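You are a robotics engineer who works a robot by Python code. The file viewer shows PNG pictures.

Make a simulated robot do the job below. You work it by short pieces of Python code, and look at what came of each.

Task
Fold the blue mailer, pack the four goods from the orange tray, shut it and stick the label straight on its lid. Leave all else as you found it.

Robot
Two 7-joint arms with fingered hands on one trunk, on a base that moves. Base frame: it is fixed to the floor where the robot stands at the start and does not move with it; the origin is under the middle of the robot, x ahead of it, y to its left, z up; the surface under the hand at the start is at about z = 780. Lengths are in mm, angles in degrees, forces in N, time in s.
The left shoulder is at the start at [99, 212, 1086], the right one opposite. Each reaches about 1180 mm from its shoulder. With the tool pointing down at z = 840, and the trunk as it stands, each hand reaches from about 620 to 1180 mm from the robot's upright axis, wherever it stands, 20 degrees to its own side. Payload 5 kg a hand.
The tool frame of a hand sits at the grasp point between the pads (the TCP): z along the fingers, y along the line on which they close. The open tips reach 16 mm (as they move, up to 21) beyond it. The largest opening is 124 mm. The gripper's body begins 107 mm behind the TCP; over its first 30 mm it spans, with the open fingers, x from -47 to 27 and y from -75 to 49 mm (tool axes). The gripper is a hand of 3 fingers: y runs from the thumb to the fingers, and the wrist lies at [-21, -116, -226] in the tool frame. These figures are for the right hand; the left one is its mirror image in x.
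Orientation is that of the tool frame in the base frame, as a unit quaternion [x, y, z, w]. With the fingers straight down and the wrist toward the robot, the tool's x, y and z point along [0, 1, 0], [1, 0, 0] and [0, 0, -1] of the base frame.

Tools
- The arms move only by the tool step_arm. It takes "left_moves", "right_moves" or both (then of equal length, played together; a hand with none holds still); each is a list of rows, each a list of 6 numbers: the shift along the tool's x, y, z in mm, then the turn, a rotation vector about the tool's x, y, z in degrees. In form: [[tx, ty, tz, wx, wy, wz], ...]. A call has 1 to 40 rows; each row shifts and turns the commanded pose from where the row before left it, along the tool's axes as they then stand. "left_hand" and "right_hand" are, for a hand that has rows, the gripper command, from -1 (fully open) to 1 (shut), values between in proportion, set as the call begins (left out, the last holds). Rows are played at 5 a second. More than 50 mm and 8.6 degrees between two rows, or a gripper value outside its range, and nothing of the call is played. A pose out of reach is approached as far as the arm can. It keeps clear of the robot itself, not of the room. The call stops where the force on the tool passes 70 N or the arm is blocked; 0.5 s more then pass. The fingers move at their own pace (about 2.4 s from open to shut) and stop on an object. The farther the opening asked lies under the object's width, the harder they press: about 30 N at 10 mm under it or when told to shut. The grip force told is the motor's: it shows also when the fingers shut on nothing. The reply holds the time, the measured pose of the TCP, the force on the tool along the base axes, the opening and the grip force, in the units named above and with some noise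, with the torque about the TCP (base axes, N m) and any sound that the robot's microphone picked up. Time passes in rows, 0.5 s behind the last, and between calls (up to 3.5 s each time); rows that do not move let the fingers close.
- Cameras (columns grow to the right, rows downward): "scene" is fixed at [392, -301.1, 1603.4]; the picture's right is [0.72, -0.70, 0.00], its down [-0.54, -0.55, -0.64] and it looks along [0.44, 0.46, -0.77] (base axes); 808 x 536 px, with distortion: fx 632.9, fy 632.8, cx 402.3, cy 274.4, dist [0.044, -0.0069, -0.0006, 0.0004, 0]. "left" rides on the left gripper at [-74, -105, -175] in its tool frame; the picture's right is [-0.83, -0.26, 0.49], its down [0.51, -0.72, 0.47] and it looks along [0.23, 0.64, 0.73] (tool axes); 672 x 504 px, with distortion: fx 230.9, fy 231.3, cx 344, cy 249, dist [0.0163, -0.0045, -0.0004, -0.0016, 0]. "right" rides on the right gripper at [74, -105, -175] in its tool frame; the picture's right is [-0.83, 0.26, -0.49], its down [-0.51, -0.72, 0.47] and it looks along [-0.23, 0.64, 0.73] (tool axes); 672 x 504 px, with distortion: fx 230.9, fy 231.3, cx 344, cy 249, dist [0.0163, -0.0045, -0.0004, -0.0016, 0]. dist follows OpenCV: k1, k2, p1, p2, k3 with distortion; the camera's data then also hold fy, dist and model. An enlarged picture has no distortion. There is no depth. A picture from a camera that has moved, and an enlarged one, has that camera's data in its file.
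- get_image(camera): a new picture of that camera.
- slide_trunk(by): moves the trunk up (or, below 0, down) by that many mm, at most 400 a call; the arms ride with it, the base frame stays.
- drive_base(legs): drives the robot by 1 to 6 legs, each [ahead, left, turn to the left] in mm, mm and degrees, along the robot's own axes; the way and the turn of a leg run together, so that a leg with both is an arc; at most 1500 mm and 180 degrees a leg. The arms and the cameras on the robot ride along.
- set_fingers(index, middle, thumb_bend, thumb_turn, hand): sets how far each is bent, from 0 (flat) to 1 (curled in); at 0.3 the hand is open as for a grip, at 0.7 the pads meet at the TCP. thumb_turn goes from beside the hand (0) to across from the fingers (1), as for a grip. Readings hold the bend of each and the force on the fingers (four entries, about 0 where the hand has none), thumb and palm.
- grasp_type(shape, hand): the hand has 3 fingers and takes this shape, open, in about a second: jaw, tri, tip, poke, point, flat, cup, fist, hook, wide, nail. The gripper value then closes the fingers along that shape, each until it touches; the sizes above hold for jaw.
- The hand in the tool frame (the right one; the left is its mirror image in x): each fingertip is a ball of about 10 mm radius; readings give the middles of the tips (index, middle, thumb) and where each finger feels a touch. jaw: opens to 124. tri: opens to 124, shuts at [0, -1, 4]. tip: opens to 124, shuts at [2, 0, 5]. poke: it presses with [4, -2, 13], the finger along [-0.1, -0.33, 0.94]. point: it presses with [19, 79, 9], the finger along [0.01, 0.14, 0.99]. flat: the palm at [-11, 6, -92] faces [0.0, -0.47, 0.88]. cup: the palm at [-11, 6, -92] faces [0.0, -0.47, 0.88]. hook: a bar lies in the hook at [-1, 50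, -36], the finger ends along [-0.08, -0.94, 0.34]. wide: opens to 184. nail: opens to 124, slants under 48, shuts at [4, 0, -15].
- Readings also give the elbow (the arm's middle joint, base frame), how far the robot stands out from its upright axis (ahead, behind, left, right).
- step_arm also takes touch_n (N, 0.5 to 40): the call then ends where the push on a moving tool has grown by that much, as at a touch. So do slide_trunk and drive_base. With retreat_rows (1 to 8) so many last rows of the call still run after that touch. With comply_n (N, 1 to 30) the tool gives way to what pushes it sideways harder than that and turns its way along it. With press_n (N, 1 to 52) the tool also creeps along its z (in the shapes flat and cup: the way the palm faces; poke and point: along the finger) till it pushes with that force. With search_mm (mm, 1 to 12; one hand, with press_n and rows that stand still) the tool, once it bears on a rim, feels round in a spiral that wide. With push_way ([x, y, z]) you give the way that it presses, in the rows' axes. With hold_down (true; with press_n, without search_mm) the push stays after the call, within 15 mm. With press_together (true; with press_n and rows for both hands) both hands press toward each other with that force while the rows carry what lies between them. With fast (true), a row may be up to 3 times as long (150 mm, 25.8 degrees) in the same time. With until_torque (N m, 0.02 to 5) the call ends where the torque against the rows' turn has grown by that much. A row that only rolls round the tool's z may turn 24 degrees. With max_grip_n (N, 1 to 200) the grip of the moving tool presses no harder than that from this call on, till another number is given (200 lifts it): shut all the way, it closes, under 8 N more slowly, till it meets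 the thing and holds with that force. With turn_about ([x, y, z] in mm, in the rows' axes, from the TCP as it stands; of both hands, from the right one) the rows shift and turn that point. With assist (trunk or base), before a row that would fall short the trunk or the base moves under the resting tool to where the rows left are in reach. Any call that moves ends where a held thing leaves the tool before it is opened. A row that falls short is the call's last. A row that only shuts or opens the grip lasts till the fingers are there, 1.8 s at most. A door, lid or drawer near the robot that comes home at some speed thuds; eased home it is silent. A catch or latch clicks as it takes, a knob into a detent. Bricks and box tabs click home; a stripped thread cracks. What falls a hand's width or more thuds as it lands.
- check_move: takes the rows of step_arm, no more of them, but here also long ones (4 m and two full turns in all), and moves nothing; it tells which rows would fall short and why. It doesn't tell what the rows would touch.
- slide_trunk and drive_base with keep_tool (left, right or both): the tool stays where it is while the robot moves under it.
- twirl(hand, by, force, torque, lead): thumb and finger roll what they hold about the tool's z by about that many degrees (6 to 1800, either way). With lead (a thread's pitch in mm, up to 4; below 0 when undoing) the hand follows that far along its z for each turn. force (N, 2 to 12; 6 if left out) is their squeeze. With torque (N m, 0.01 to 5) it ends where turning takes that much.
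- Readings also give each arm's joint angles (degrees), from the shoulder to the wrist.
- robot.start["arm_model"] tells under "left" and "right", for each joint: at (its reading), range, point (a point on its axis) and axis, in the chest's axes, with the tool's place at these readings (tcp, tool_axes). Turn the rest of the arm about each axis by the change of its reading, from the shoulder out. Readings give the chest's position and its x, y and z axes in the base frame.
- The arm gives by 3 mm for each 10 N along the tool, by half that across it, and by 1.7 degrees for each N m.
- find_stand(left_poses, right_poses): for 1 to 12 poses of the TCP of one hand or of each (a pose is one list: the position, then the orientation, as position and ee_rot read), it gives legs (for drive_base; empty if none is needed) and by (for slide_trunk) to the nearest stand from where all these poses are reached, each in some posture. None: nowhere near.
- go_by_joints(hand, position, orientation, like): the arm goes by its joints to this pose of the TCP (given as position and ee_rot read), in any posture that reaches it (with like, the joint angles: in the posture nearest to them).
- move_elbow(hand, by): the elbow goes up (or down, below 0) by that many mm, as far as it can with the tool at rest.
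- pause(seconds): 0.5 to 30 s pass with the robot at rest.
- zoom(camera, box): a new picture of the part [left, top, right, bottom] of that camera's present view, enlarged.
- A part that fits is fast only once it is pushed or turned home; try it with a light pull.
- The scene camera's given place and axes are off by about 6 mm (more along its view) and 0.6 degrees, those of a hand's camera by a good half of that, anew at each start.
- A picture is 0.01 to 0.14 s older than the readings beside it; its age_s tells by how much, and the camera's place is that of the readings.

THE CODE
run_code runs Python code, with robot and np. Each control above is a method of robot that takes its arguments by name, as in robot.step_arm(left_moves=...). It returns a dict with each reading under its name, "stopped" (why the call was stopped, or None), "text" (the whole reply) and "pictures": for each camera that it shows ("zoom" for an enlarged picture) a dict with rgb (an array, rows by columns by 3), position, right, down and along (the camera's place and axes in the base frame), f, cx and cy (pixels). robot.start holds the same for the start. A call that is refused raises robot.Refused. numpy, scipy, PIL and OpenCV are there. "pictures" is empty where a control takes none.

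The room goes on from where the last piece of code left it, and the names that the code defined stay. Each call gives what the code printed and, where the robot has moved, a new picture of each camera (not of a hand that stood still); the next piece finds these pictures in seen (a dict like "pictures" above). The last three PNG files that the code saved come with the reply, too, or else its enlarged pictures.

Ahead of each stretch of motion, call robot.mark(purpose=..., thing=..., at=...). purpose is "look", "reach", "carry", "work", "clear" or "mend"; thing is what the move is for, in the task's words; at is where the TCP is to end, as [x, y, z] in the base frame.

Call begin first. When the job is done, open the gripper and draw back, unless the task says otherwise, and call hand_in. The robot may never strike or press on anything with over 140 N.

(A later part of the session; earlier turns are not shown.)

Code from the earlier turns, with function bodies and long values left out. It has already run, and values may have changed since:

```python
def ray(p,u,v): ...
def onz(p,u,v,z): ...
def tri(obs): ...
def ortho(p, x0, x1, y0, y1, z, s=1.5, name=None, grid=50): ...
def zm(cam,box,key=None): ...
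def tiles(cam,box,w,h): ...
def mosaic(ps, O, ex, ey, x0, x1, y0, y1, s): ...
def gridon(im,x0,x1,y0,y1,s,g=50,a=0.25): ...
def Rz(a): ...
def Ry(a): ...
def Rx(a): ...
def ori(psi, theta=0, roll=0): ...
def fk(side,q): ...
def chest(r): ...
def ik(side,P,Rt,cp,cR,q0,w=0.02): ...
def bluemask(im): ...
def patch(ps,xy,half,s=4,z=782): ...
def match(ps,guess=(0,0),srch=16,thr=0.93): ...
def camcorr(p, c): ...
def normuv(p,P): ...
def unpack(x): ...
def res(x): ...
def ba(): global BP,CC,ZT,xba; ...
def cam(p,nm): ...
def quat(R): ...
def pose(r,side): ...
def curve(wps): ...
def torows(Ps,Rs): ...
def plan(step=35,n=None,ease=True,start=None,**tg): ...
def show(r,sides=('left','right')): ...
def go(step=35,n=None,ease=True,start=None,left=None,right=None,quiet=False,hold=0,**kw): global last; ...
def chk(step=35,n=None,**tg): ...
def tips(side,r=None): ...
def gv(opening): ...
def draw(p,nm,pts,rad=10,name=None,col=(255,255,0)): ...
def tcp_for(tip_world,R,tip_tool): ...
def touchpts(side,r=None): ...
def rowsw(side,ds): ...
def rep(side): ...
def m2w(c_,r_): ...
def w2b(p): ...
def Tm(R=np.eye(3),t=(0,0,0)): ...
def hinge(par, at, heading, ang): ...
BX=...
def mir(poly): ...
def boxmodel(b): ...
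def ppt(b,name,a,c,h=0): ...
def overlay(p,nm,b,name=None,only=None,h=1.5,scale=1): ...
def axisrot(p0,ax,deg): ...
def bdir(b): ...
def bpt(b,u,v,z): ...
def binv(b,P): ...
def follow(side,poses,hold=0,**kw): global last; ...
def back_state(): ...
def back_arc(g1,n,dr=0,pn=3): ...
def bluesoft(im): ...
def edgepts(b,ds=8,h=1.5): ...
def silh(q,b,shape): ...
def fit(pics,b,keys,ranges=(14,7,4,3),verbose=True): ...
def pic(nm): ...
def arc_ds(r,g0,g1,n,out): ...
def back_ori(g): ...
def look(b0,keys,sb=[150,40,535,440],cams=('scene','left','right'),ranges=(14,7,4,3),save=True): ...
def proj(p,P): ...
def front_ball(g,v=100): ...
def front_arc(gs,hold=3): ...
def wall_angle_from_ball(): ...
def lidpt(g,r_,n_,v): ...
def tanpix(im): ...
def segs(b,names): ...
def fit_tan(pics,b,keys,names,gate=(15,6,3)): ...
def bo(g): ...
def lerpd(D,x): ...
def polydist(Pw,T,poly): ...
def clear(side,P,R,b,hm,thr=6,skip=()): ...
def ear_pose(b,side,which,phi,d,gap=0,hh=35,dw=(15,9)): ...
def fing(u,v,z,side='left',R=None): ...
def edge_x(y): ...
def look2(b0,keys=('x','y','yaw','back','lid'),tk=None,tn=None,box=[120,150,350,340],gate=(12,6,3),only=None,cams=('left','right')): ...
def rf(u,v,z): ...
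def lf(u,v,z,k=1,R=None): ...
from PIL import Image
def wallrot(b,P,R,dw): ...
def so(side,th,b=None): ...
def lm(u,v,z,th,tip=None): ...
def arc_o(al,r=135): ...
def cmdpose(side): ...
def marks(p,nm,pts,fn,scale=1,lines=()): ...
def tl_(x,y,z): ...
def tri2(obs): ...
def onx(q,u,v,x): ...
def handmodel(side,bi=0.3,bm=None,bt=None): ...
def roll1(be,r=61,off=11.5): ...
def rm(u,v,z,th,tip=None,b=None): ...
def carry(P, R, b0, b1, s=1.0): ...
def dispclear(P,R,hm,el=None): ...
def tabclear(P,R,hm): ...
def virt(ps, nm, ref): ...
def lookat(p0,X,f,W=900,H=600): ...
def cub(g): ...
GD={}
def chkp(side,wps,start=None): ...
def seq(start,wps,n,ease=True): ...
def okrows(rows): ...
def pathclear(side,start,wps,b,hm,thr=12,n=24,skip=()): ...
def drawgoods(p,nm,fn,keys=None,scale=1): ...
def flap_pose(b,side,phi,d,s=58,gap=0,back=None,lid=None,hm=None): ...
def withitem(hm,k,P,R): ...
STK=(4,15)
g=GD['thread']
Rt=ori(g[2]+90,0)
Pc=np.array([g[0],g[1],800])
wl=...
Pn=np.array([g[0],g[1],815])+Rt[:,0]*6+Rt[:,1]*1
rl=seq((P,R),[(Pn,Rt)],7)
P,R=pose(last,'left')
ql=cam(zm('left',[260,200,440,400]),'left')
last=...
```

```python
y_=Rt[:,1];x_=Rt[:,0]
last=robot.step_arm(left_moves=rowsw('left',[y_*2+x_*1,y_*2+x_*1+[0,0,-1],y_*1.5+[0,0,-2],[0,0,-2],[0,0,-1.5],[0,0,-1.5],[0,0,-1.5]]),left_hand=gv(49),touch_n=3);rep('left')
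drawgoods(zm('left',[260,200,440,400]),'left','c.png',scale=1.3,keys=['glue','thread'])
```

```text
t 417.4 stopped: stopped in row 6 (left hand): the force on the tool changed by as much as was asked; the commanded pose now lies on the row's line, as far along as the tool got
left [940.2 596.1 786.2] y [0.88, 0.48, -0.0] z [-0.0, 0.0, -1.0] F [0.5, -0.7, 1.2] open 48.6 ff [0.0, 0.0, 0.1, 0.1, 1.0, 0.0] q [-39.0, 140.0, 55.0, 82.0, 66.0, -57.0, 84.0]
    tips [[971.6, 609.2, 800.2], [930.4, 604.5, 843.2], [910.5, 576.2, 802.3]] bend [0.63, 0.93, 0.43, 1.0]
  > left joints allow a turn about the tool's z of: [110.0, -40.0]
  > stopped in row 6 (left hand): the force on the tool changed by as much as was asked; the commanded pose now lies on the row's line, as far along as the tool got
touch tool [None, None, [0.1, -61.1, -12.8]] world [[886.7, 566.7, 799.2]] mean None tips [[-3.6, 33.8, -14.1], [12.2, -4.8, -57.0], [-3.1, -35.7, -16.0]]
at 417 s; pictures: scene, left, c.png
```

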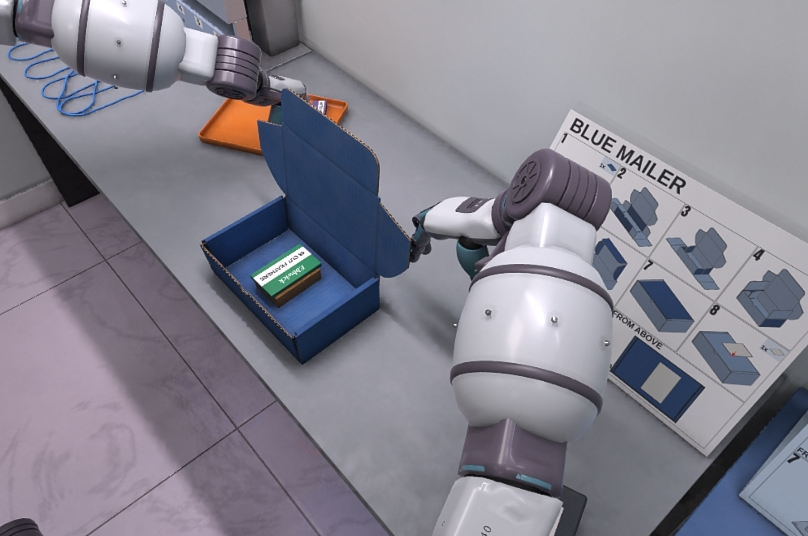

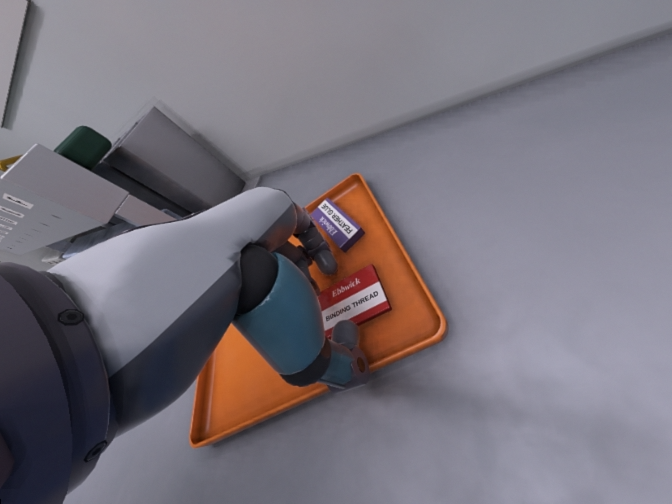

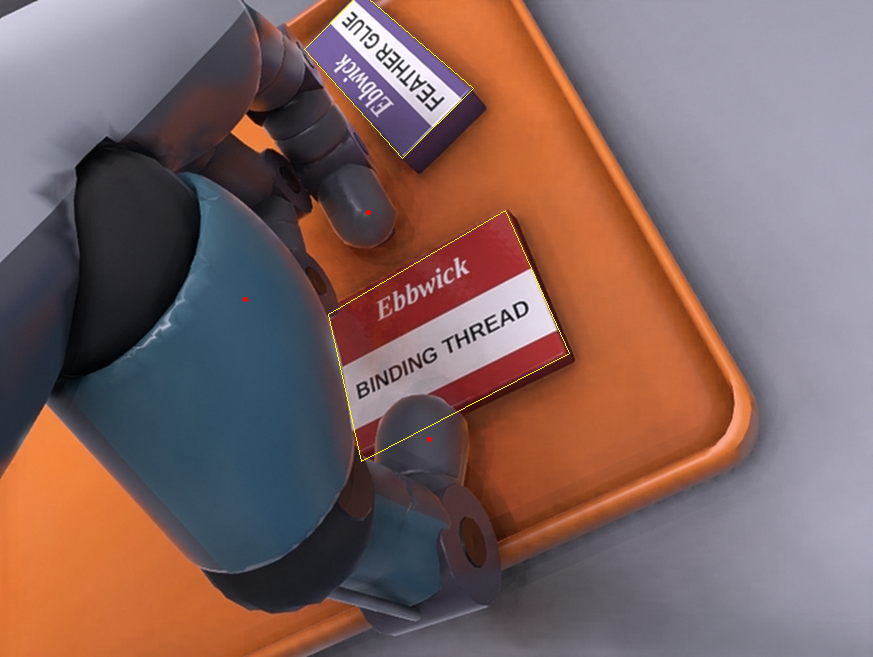

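```python
g=GD['thread'];Rt=ori(g[2]+90,0.8);Pc=np.array([g[0],g[1],799.5])+Rt[:,0]*2+Rt[:,1]*2
robot.mark(purpose='mend',thing='binding thread: regrip in the jaw shape, clear of the tray rim',at=Pc.round().tolist())
go(left=[(Pc+[0,0,22],Rt)],n=3,left_hand=gv(75),quiet=True)
last=robot.grasp_type(shape='jaw',hand='left');show(last,('left',))
last=robot.step_arm(left_moves=[[0]*6]*4+seq(pose(last,'left'),[(Pc+[0,0,7],Rt)],4),left_hand=gv(56));rep('left')
drawgoods(zm('left',[260,200,440,400]),'left','c.png',scale=1.3,keys=['glue','thread'])
```

```text
t 419.4 stopped: None
left [941.  589.9 818.5] y [0.87, 0.49, 0.02] z [0.02, 0.01, -1.0] F [-0.5, 0.1, -0.6] open 114.2 ff [0.1, 0.1, 0.0, 0.0, 0.1, 0.1] q [-36.0, 140.0, 55.0, 84.0, 66.0, -59.0, 84.0]
    tips [[1006.5, 617.4, 815.6], [991.2, 636.9, 815.1], [879.7, 554.1, 815.3]] bend [0.31, 0.33, 0.34, 0.97]
t 423.1 stopped: None
left [939.3 586.2 807.7] y [0.88, 0.48, 0.01] z [0.01, 0.0, -1.0] F [0.8, 0.1, -0.2] open 56.1 ff [0.1, 0.1, 0.0, 0.0, 0.0, 0.0] q [-37.0, 140.0, 55.0, 84.0, 66.0, -58.0, 84.0]
    tips [[976.1, 597.7, 803.3], [964.0, 617.2, 803.1], [905.3, 567.8, 804.0]] bend [0.52, 0.52, 0.52, 1.0]
  > left joints allow a turn about the tool's z of: [110.0, -40.0]
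touch tool None world [] mean None tips [[-7.7, 37.8, 4.7], [15.2, 36.6, 4.9], [0.3, -38.7, 3.4]]
at 423 s; pictures: scene, left, c.png
```

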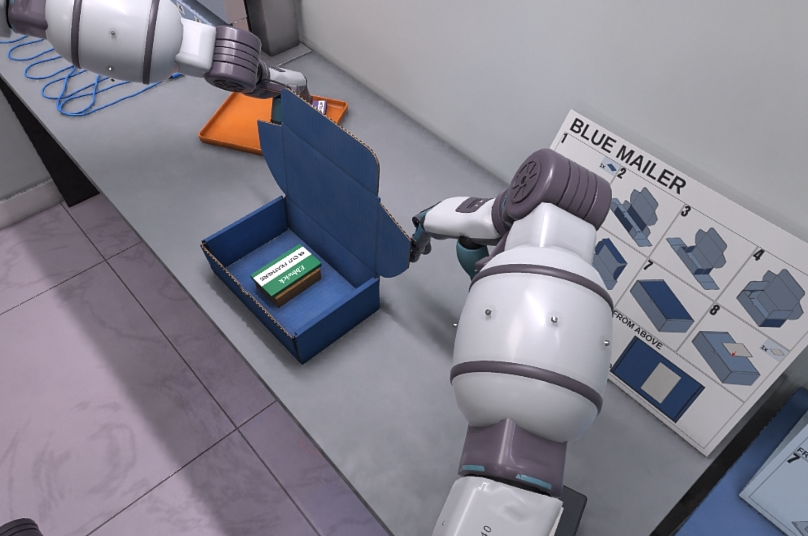

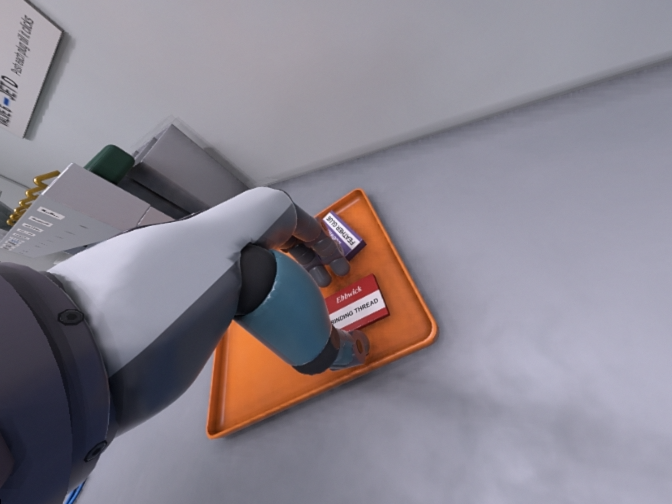

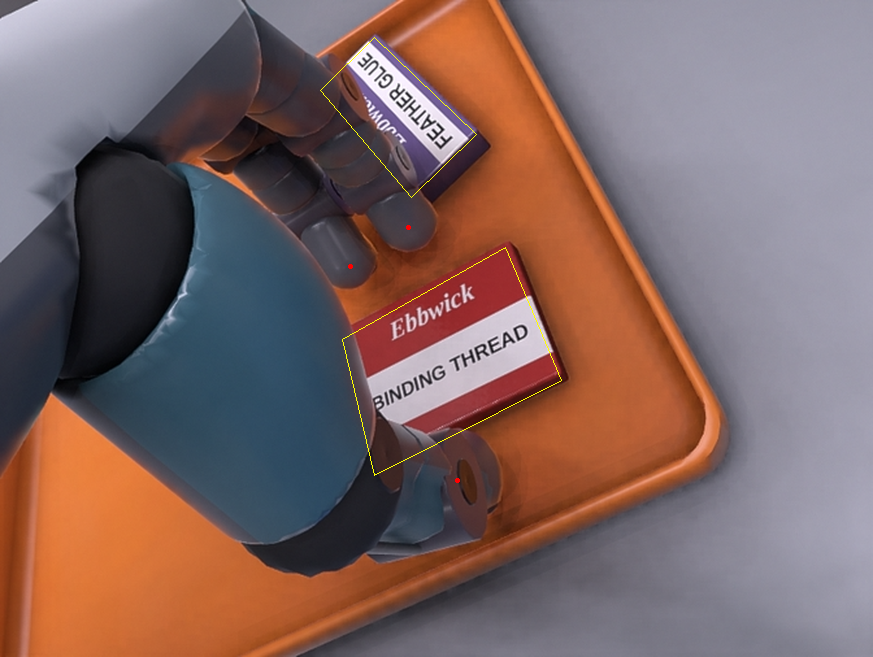

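```python
robot.mark(purpose='reach',thing='binding thread',at=Pc.round().tolist())
y_=Rt[:,1]
last=robot.step_arm(left_moves=rowsw('left',[y_*0.7+[0,0,-3],y_*0.7+[0,0,-2.5]]+[[0,0,-1.5]]*5),touch_n=3.5);rep('left')
last=robot.step_arm(left_moves=[[0]*6]*12,left_hand=1,max_grip_n=9,press_n=4);rep('left')
drawgoods(zm('left',[260,200,440,400]),'left','c.png',scale=1.3,keys=['glue','thread'])
```

```text
t 424.8 stopped: stopped in row 6 (left hand): the force on the tool changed by as much as was asked; the commanded pose now lies on the row's line, as far along as the tool got
left [939.2 588.3 800.3] y [0.88, 0.48, 0.01] z [0.01, 0.0, -1.0] F [-0.1, -0.3, 0.0] open 56.4 ff [0.0, 0.0, 0.0, 0.1, 0.0, 0.1] q [-37.0, 140.0, 55.0, 83.0, 66.0, -58.0, 85.0]
    tips [[976.0, 599.8, 795.9], [963.9, 619.3, 795.6], [905.2, 569.9, 796.6]] bend [0.52, 0.52, 0.52, 1.0]
  > left joints allow a turn about the tool's z of: [110.0, -40.0]
  > stopped in row 6 (left hand): the force on the tool changed by as much as was asked; the commanded pose now lies on the row's line, as far along as the tool got
touch tool None world [] mean None tips [[-7.7, 37.8, 4.7], [15.2, 36.6, 4.9], [0.3, -38.7, 3.4]]
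t 428.4 stopped: None
left [940.2 587.7 800.9] y [0.88, 0.48, 0.01] z [0.01, 0.0, -1.0] F [-0.8, -1.0, 3.2] open 37.1 ff [2.1, 1.5, 0.1, 0.0, 4.1, 0.0] q [-37.0, 140.0, 54.0, 83.0, 66.0, -58.0, 85.0]
    tips [[967.3, 592.6, 795.9], [956.5, 613.8, 795.5], [914.0, 572.5, 797.8]] bend [0.6, 0.59, 0.57, 1.0]
  > left joints allow a turn about the tool's z of: [110.0, -40.0]
touch tool [[-8.2, 19.5, 11.0], [15.3, 22.0, 10.6], [0.3, -25.0, 10.0]] world [[961.3, 590.0, 790.1], [952.1, 611.8, 790.4], [918.3, 575.9, 790.7]] mean [-0.31, -0.53, 3.78] tips [[-8.8, 26.0, 5.2], [15.0, 26.8, 5.6], [-0.6, -30.3, 2.9]]
at 428 s; pictures: scene, left, c.png
```

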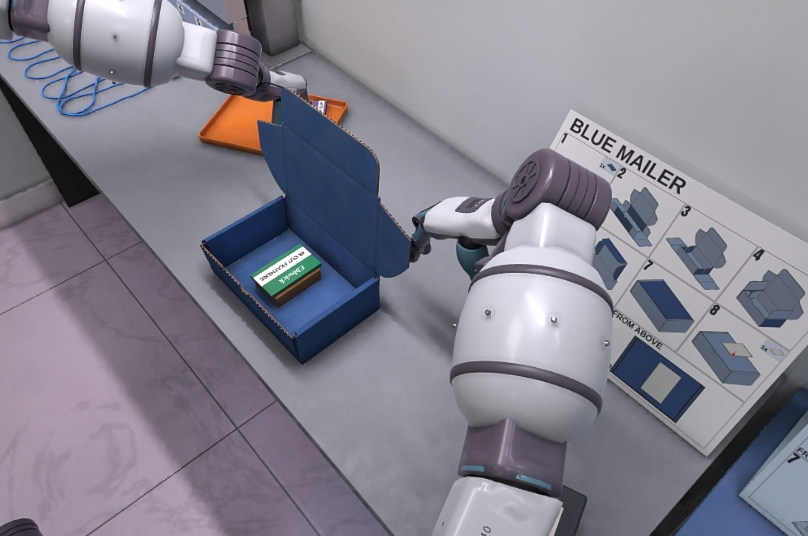

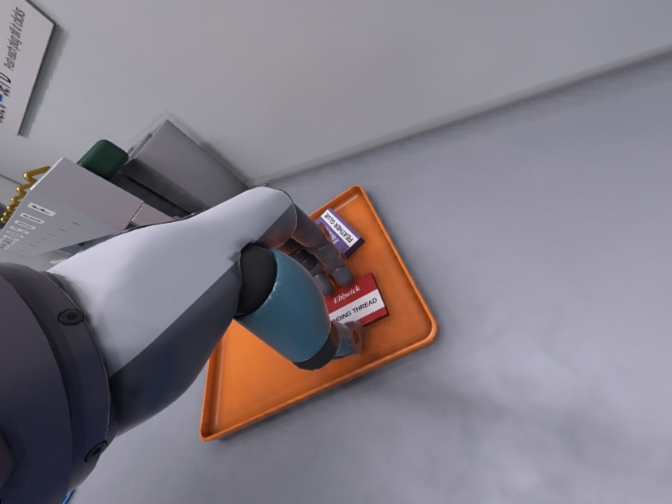

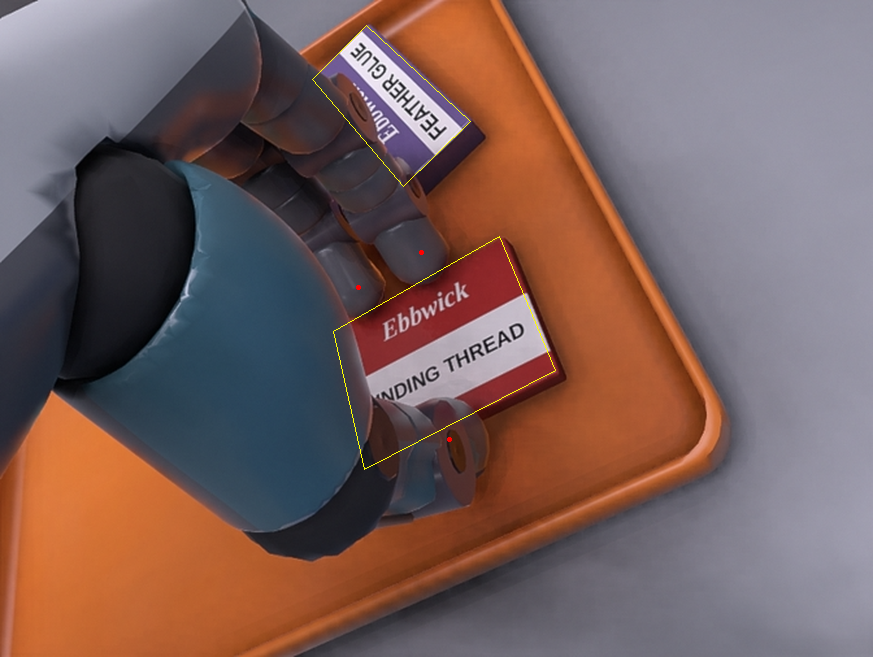

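```python
last=robot.pause(seconds=1.0);rep('left');print(last['left_finger_force'])
drawgoods(zm('left',[260,200,440,400]),'left','c.png',scale=1.3,keys=['glue','thread'])
```

```text
t 431.5 stopped: None
left [939.8 588.7 801. ] y [0.88, 0.48, 0.01] z [0.01, 0.0, -1.0] F [-0.8, -1.1, 4.5] open 34.6 ff [1.9, 1.4, 0.1, 0.1, 4.9, 0.0] q [-37.0, 140.0, 55.0, 83.0, 66.0, -58.0, 85.0]
    tips [[966.0, 593.7, 795.6], [955.3, 614.4, 796.5], [914.0, 574.1, 796.8]] bend [0.6, 0.59, 0.59, 1.0]
touch tool [[-8.6, 21.4, 10.3], [15.2, 20.9, 10.9], [0.3, -24.5, 10.6]] world [[962.8, 591.5, 790.9], [950.8, 612.1, 790.2], [918.3, 577.1, 790.2]] mean [-1.1, -0.23, 4.91] tips [[-8.3, 25.3, 5.6], [15.0, 26.0, 4.7], [-0.3, -29.7, 4.0]]
5.0
at 431 s; pictures: scene, c.png
```

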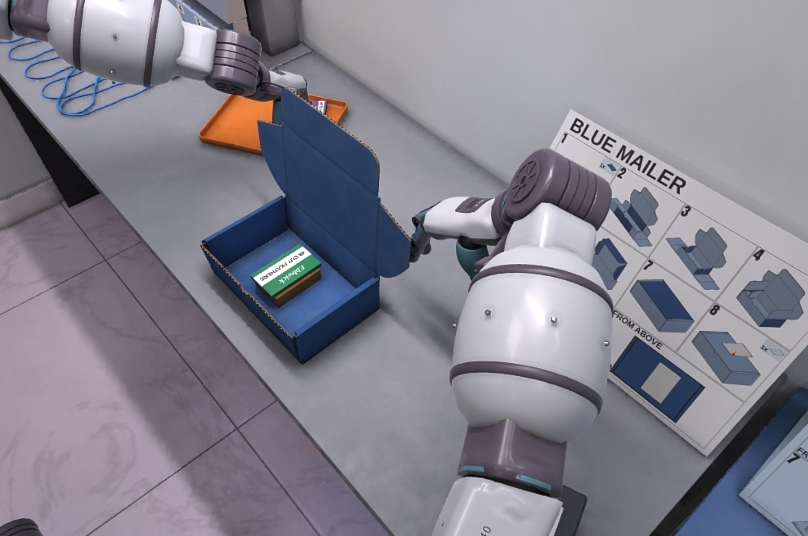

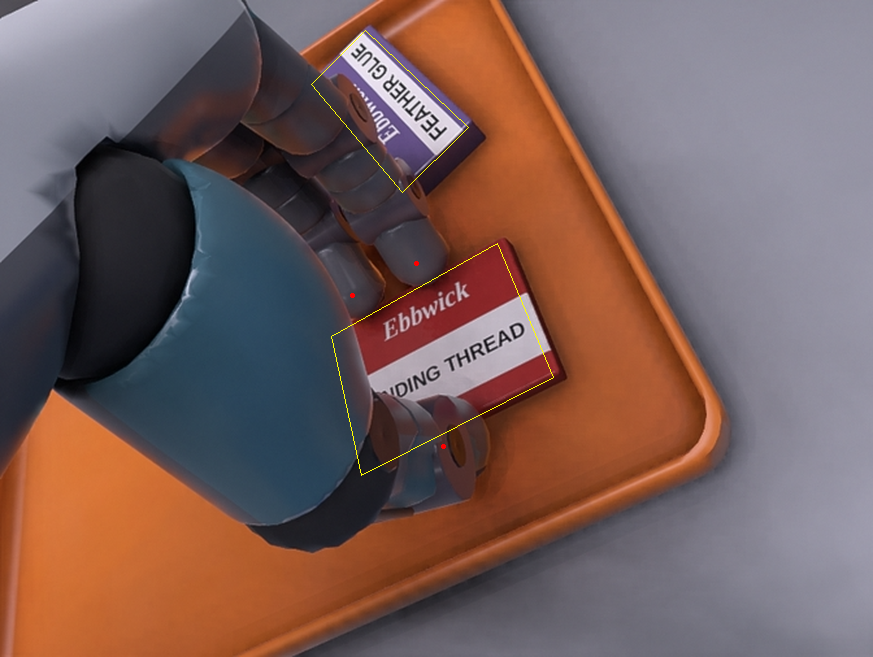

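```python
robot.mark(purpose='carry',thing='binding thread into the mailer',at=(bpt(BX,*STK,836)).round().tolist())
last=robot.step_arm(left_moves=rowsw('left',[[0,0,0.4]]*7+[[0,0,0]]*4),left_hand=1,max_grip_n=10);rep('left');print(last['left_finger_force'])
drawgoods(zm('left',[260,200,440,400]),'left','c.png',scale=1.3,keys=['glue','thread'])
```

```text
t 433.8 stopped: None
left [940.4 587.3 803.1] y [0.88, 0.48, 0.01] z [0.01, 0.0, -1.0] F [1.0, -0.3, 4.0] open 28.9 ff [4.2, 4.2, 0.1, 0.1, 6.4, 0.0] q [-37.0, 140.0, 54.0, 83.0, 66.0, -58.0, 85.0]
    tips [[962.1, 589.9, 799.1], [954.0, 612.4, 797.8], [920.8, 575.2, 799.3]] bend [0.64, 0.61, 0.6, 1.0]
  > left joints allow a turn about the tool's z of: [110.0, -40.0]
touch tool [[-10.4, 19.6, 14.5], [18.7, 19.6, 14.1], [5.3, -24.0, 13.8]] world [[962.8, 587.7, 788.9], [948.7, 613.2, 789.2], [917.0, 580.4, 789.0]] mean [0.78, 0.08, 4.68] tips [[-8.2, 20.2, 4.3], [15.4, 24.0, 5.6], [-1.1, -23.1, 3.5]]
9.9
at 434 s; pictures: scene, left, c.png
```

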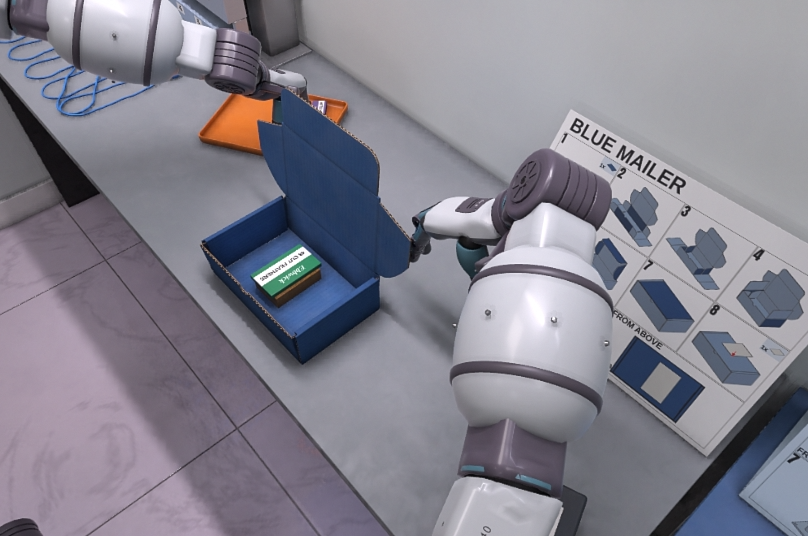

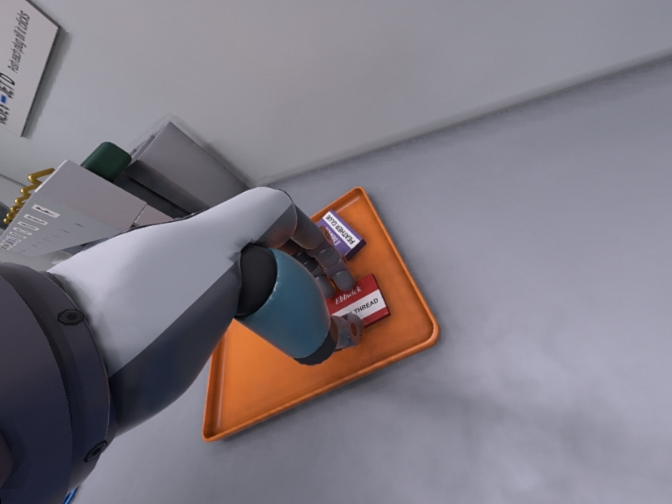

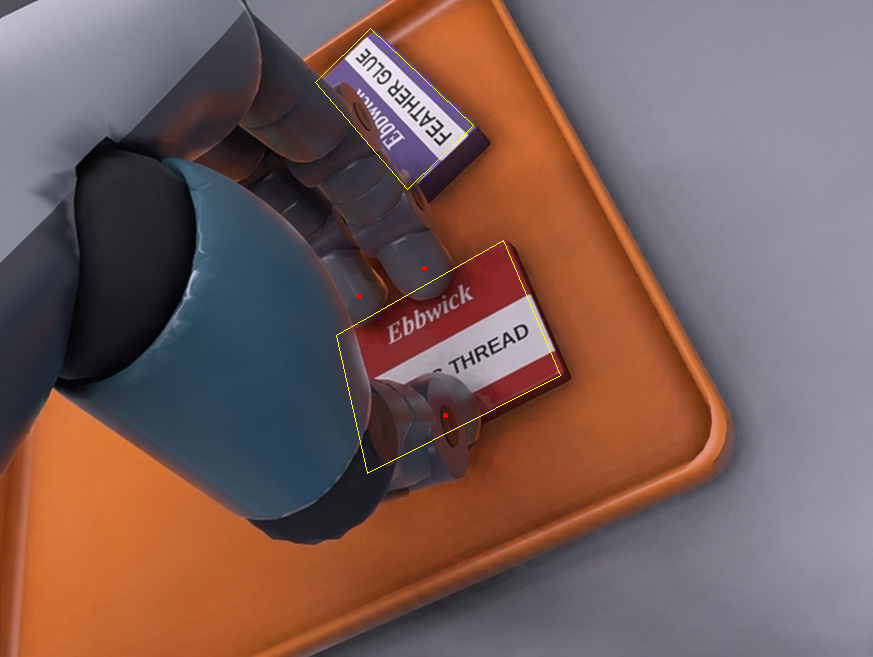

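```python
Pg,Rg=pose(last,'left')
last=robot.step_arm(left_moves=rowsw('left',[[0,0,3],[0,0,5],[0,0,8],[0,0,8]]));rep('left')
Image.fromarray(zm('left',[260,200,440,400])['rgb']).save('c.png')
Image.fromarray(zm('right',[370,130,460,200])['rgb']).save('a.png')
```

```text
t 437.0 stopped: None
left [939.5 589.4 825. ] y [0.87, 0.48, 0.01] z [0.01, 0.0, -1.0] F [0.6, 0.1, 0.1] open 28.4 ff [2.6, 3.3, 0.1, 0.1, 5.7, 0.0] q [-35.0, 140.0, 55.0, 84.0, 68.0, -59.0, 83.0]
    tips [[961.2, 592.0, 821.0], [953.1, 614.5, 819.6], [919.9, 577.2, 821.3]] bend [0.64, 0.61, 0.6, 1.0]
  > left joints allow a turn about the tool's z of: [110.0, -40.0]
touch tool [[-13.0, 19.8, 14.6], [19.4, 19.8, 14.9], [4.9, -24.2, 14.0]] world [[963.3, 587.6, 810.7], [947.6, 616.0, 810.2], [916.1, 582.0, 810.7]] mean None tips [[-8.2, 20.2, 4.3], [15.4, 24.0, 5.6], [-1.1, -23.1, 3.5]]
at 437 s; pictures: scene, left, c.png, a.png
```

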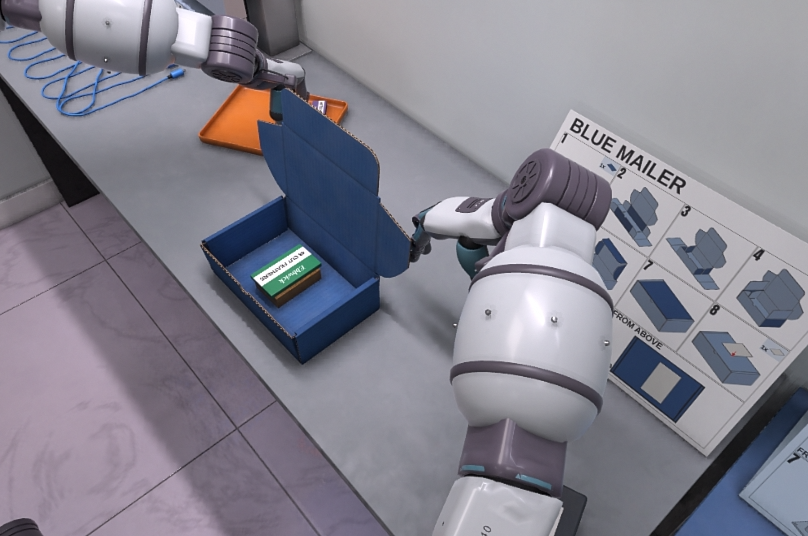

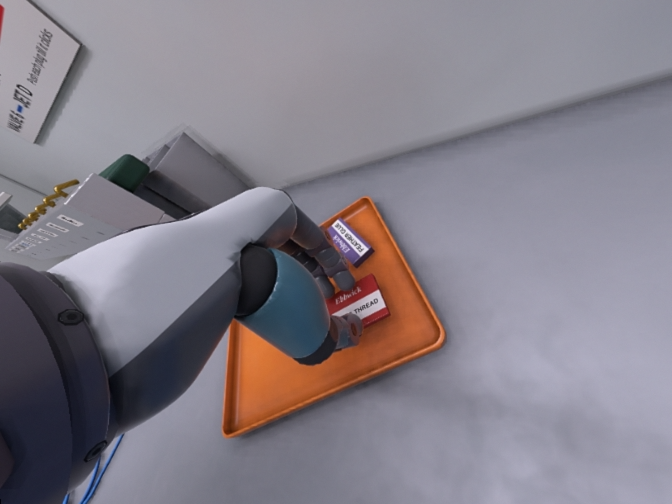

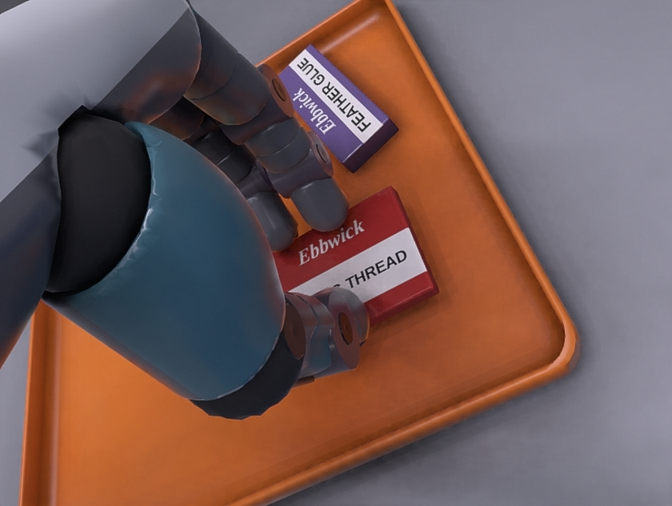

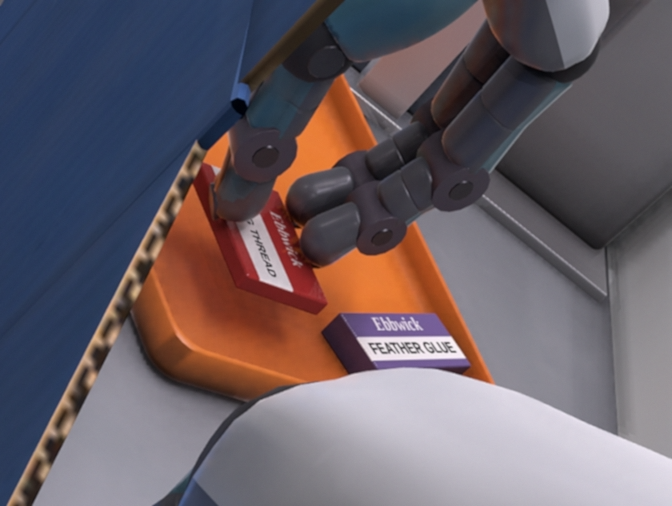

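```python
P,R=pose(last,'left')
ctr=Rg.T@(np.r_[GD['thread'][:2],784]-Pg)+[0,0,0.5];ctr[1]=-2.2;print(ctr)
hm=withitem(handmodel('left',0.6),'thread',Pg,Rg)
Rp=Rz(BX['yaw']-90-(GD['thread'][2]+90))@Rg
Pp=bpt(BX,STK[0],STK[1]+2,783+25.6+9)-Rp@ctr
wl=[(P+[-8,6,16],R),(np.array([850,625,865.]),Rz(-25)@Rg),(np.array([718,580,892.]),Rz(-85)@Rg),(bpt(BX,-8,150,896),Rp),(Pp+[-2,8,55],Rp),(Pp+[0,0,32],Rp),(Pp+[0,0,7],Rp)]
pathclear('left',(P,R),wl,BX,hm,thr=14,n=40)
rl=seq((P,R),wl,28);assert okrows(rl) and 'every row' in robot.check_move(left_moves=rl)['text']
robot.mark(purpose='carry',thing='binding thread into the mailer',at=Pp.round().tolist())
last=robot.step_arm(left_moves=rl);show(last,('left',))
if last['stopped'] is None:
    d=Pp-pose(last,'left')[0]
    last=robot.step_arm(left_moves=rowsw('left',[d*[0.5,0.5,0]+[0,0,-2.5]]*2+[[0,0,-1.5]]*4),touch_n=2);rep('left')
Image.fromarray(zm('scene',[220,220,350,320])['rgb']).save('a.png');print(Pp)
```

```text
[-0.7 -2.2 19.6]
t 445.3 stopped: None
left [711.1 303.2 841.6] y [-0.02, -1.0, 0.01] z [-0.0, -0.01, -1.0] F [0.3, -0.7, -0.4] open 28.2 ff [2.2, 2.9, 0.0, 0.0, 5.4, 0.0] q [-41.0, 140.0, 68.0, 101.0, 126.0, -46.0, -48.0]
    tips [[702.4, 283.2, 837.5], [725.9, 278.8, 836.2], [710.5, 326.3, 837.9]] bend [0.64, 0.61, 0.6, 1.0]
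  > left joints allow a turn about the tool's z of: [30.0, -30.0]
t 446.7 stopped: stopped in row 5 (left hand): the force on the tool changed by as much as was asked; the commanded pose now lies on the row's line, as far along as the tool got
left [709.1 306.  837.7] y [-0.02, -1.0, 0.01] z [-0.0, -0.01, -1.0] F [0.7, -0.5, 0.4] open 28.1 ff [2.3, 3.1, 0.0, 0.1, 5.4, 0.1] q [-41.0, 140.0, 68.0, 101.0, 126.0, -46.0, -48.0]
    tips [[700.4, 286.0, 833.6], [723.9, 281.6, 832.3], [708.6, 329.1, 834.0]] bend [0.64, 0.61, 0.6, 1.0]
  > left joints allow a turn about the tool's z of: [40.0, -30.0]
  > stopped in row 5 (left hand): the force on the tool changed by as much as was asked; the commanded pose now lies on the row's line, as far along as the tool got
touch tool [[-12.8, 19.6, 15.5], [19.3, 19.8, 14.4], [6.9, -24.5, 13.9]] world [[695.8, 286.6, 822.4], [727.9, 285.6, 823.5], [716.6, 330.2, 823.6]] mean None tips [[-8.2, 20.2, 4.3], [15.4, 24.0, 5.6], [-1.1, -23.1, 3.5]]
[710.2 305.1 837.2]
at 447 s; pictures: scene, left, a.png
```

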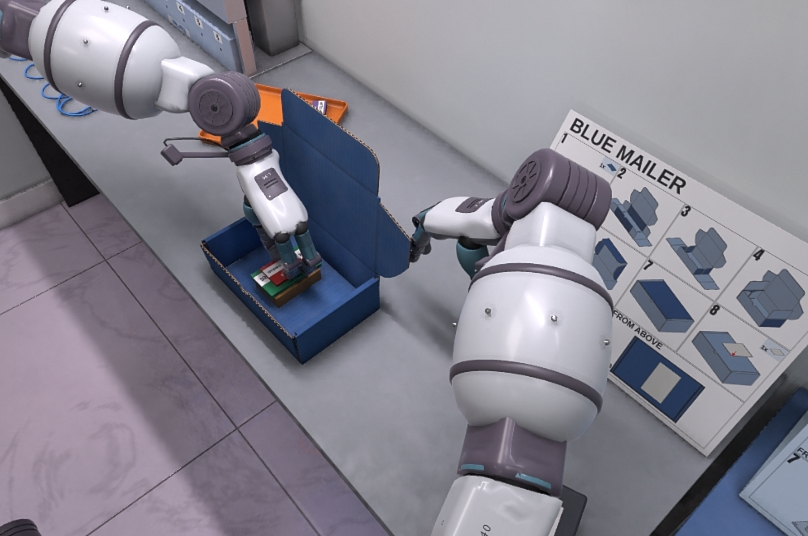

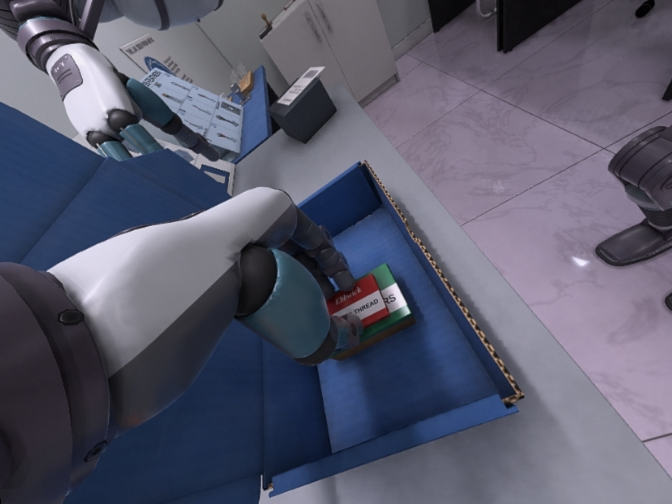

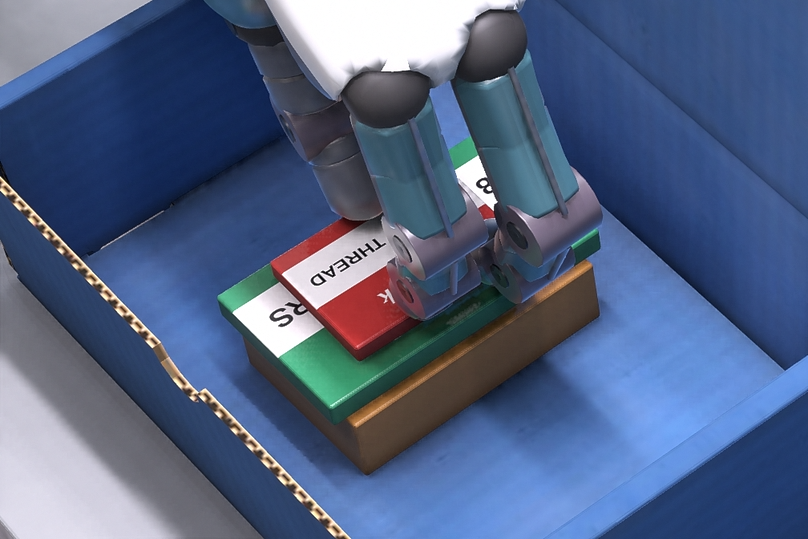

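```python
P,R=pose(last,'left');g=GD['glue'];Rt=ori(g[2]-90,0.8,4.5);Pc=np.array([g[0],g[1],805.5])-Rt[:,0]*2-Rt[:,1]*1
wl=[(P+[0,0,22],R),(P+[-2,12,48],R),(bpt(BX,-8,150,890),so('left',0)),(np.array([735,570,888.]),ori(-76,0)),(Pc+[-110,15,65],ori(-52,0,4)),(Pc+[-8,0,30],Rt),(Pc+[0,0,9],Rt)]
pathclear('left',(P,R),wl,BX,handmodel('left',0.53),thr=18,n=40)
rl=[[0]*6]*2+seq((P,R),wl,22);t=robot.check_move(left_moves=rl+[[0,0,10,0,0,0]])['text'];print(okrows(rl),t)
```

```text
0 [  4.  16. 838.] {'tuck': ('wrist1', 17.7)}
   7 [ -4.  81. 889.] {'oL': ('thumbtip', 17.6), 'rimL': ('thumbtip', 15.6), 'iL': ('thumbtip', 17.1)}
   11 [ -8. 150. 890.] {'rimL': ('middletip', 16.4), 'iL': ('middletip', 17.8)}
   12 [ -8. 167. 890.] {'rimL': ('indextip', 17.0)}
True every row is in reach
left fingertips at the last pose, as now bent (base frame): [[1037.0, 601.0, 799.0], [1055.0, 614.0, 799.0], [1011.0, 636.0, 800.0]]
at 449 s; pictures: scene
```

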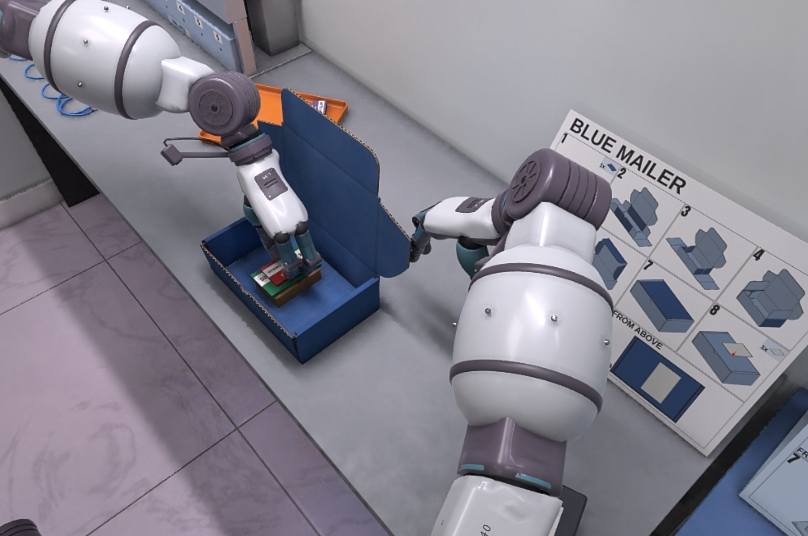

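```python
robot.mark(purpose='reach',thing='feather glue',at=Pc.round().tolist())
last=robot.step_arm(left_moves=rl,left_hand=gv(44));rep('left')
drawgoods(zm('left',[260,200,440,400]),'left','c.png',scale=1.3,keys=['glue'])
Image.fromarray(zm('right',[370,120,470,200])['rgb']).save('a.png')
```

```text
t 454.7 stopped: None
left [1027.7  620.8  812.5] y [0.72, -0.7, 0.01] z [0.05, 0.04, -1.0] F [0.1, -0.4, -0.1] open 44.3 ff [0.1, 0.0, 0.0, 0.0, 0.0, 0.0] q [-50.0, 146.0, 69.0, 44.0, 132.0, -49.0, -50.0]
    tips [[1044.3, 593.6, 806.7], [1061.1, 608.3, 809.2], [1004.0, 644.1, 809.3]] bend [0.56, 0.56, 0.55, 1.0]
  > left joints allow a turn about the tool's z of: [0.0, -30.0]
touch tool None world [] mean None tips [[-8.3, 30.8, 5.5], [14.1, 32.6, 4.6], [-0.1, -33.3, 2.9]]
at 455 s; pictures: scene, left, c.png, a.png
```

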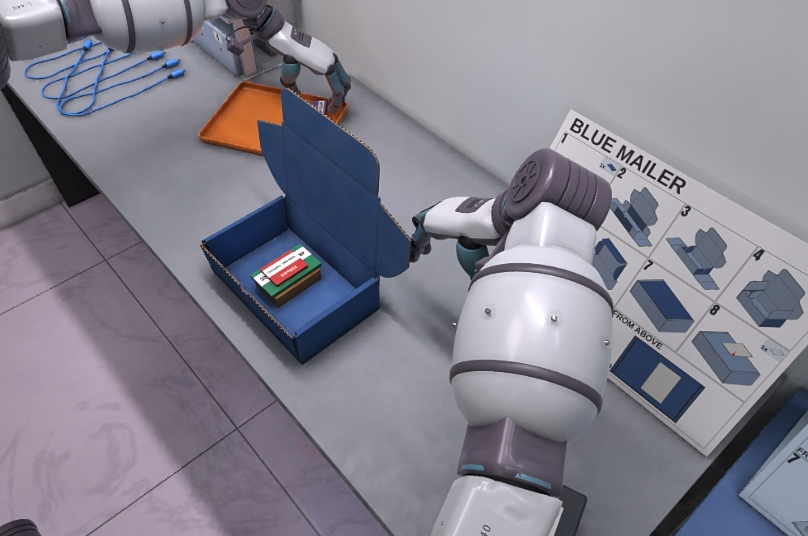

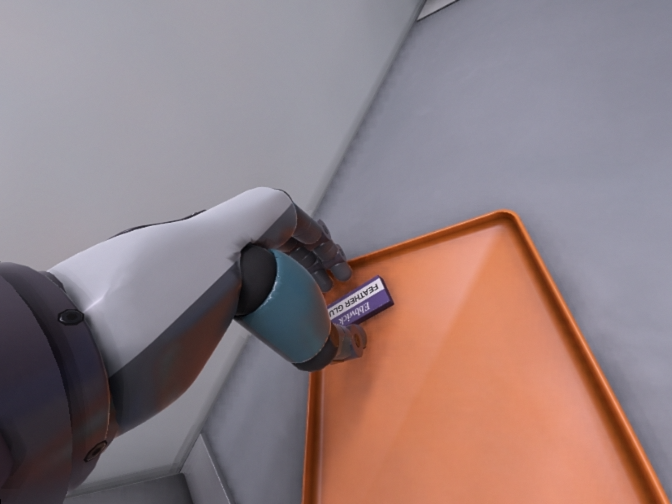

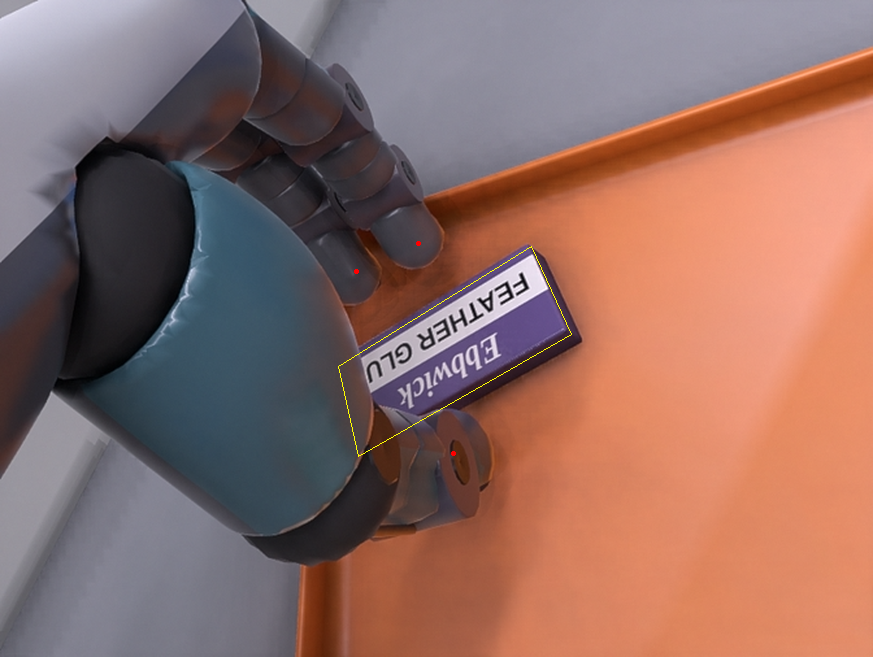

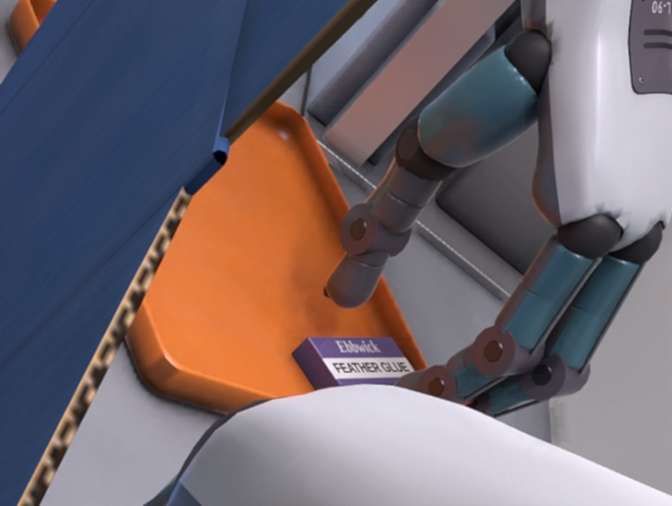

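```python
y_=Rt[:,1]
last=robot.step_arm(left_moves=rowsw('left',[-y_*2.5+[0,0,-3],-y_*2+[0,0,-3]]+[[0,0,-1.5]]*3),touch_n=2.5);rep('left')
last=robot.step_arm(left_moves=[[0]*6]*8,left_hand=1,max_grip_n=10);rep('left');print(last['left_finger_force'])
drawgoods(zm('left',[260,200,440,400]),'left','c.png',scale=1.3,keys=['glue'])
```

```text
t 458.4 stopped: None
left [1024.5  621.7  802.8] y [0.72, -0.7, 0.01] z [0.06, 0.05, -1.0] F [-0.4, 0.4, -0.4] open 44.3 ff [0.0, 0.0, 0.1, 0.0, 0.1, 0.0] q [-51.0, 145.0, 69.0, 44.0, 132.0, -48.0, -50.0]
    tips [[1041.1, 594.5, 797.0], [1057.9, 609.2, 799.5], [1000.8, 645.0, 799.6]] bend [0.56, 0.56, 0.55, 1.0]
  > left joints allow a turn about the tool's z of: [0.0, -30.0]
touch tool None world [] mean None tips [[-8.3, 30.8, 5.5], [14.1, 32.6, 4.6], [-0.1, -33.3, 2.9]]
t 461.2 stopped: None
left [1024.4  621.7  803.2] y [0.72, -0.7, 0.01] z [0.06, 0.04, -1.0] F [0.3, 0.3, 0.8] open 25.5 ff [5.0, 3.8, 0.0, 0.1, 8.1, 0.0] q [-51.0, 145.0, 69.0, 44.0, 132.0, -48.0, -50.0]
    tips [[1033.7, 601.2, 798.8], [1050.0, 619.9, 799.6], [1007.4, 638.4, 800.5]] bend [0.63, 0.63, 0.61, 1.0]
  > left joints allow a turn about the tool's z of: [0.0, -30.0]
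touch tool [[-9.3, 13.6, 5.8], [14.9, 13.2, 7.4], [-0.8, -16.3, 5.7]] world [[1028.0, 605.8, 796.9], [1044.7, 623.4, 797.1], [1012.5, 632.8, 797.3]] mean [0.08, -0.07, 0.31] tips [[-8.5, 20.9, 4.0], [16.3, 19.5, 5.0], [-0.1, -23.9, 2.4]]
9.9
at 461 s; pictures: scene, left, c.png
```

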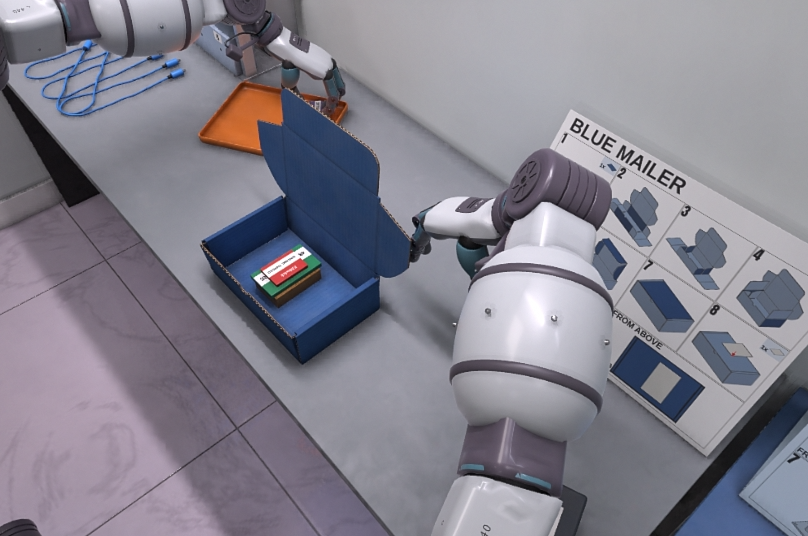

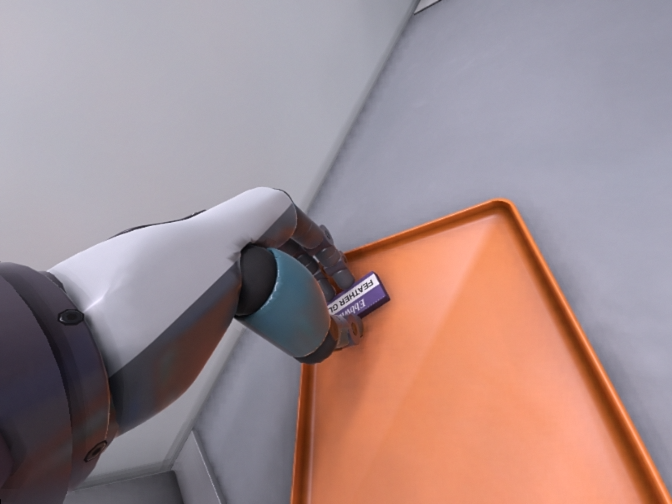

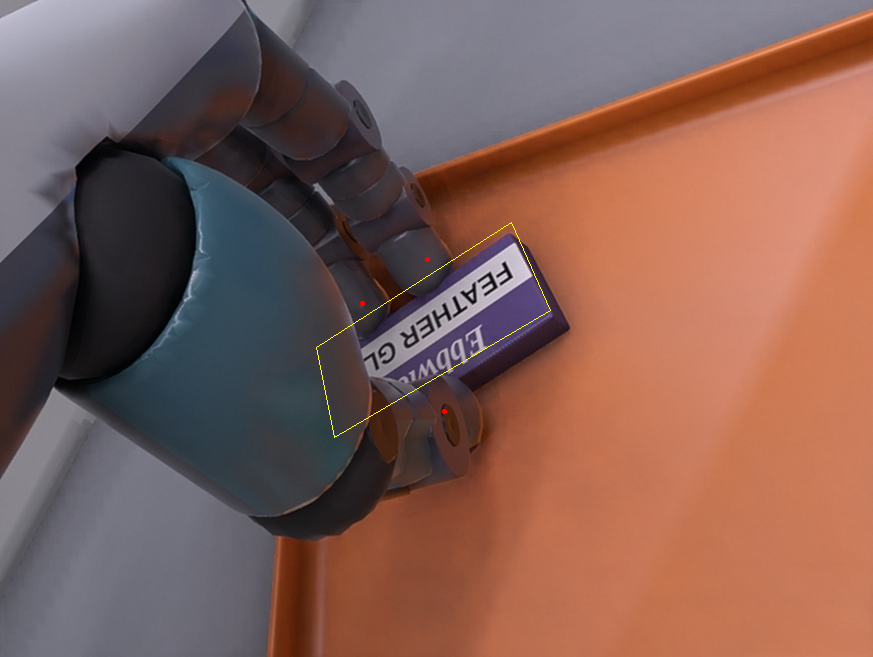

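```python
Pg,Rg=pose(last,'left')
robot.mark(purpose='carry',thing='feather glue into the mailer',at=(bpt(BX,*STK,843)).round().tolist())
last=robot.step_arm(left_moves=rowsw('left',[[0,0,4],[-1,0,7],[-2,0,8],[-3,0,8]]));rep('left')
Image.fromarray(zm('left',[260,200,440,400])['rgb']).save('c.png')
Image.fromarray(zm('right',[370,120,470,200])['rgb']).save('a.png')
```

```text
t 462.5 stopped: None
left [1016.   623.4  830.2] y [0.72, -0.7, 0.01] z [0.06, 0.04, -1.0] F [0.1, -0.6, -0.4] open 25.4 ff [5.2, 3.0, 0.1, 0.0, 7.9, 0.0] q [-48.0, 144.0, 68.0, 48.0, 130.0, -48.0, -48.0]
    tips [[1025.3, 602.9, 825.8], [1041.6, 621.6, 826.6], [999.0, 640.1, 827.5]] bend [0.63, 0.63, 0.61, 1.0]
  > left joints allow a turn about the tool's z of: [10.0, -90.0]
touch tool [[-9.2, 13.8, 6.3], [14.9, 13.5, 9.4], [0.2, -15.9, 6.6]] world [[1019.8, 607.5, 823.4], [1036.6, 625.0, 822.1], [1005.2, 634.9, 823.5]] mean None tips [[-8.5, 20.9, 4.0], [16.3, 19.5, 5.0], [-0.1, -23.9, 2.4]]
at 463 s; pictures: scene, left, c.png, a.png
```

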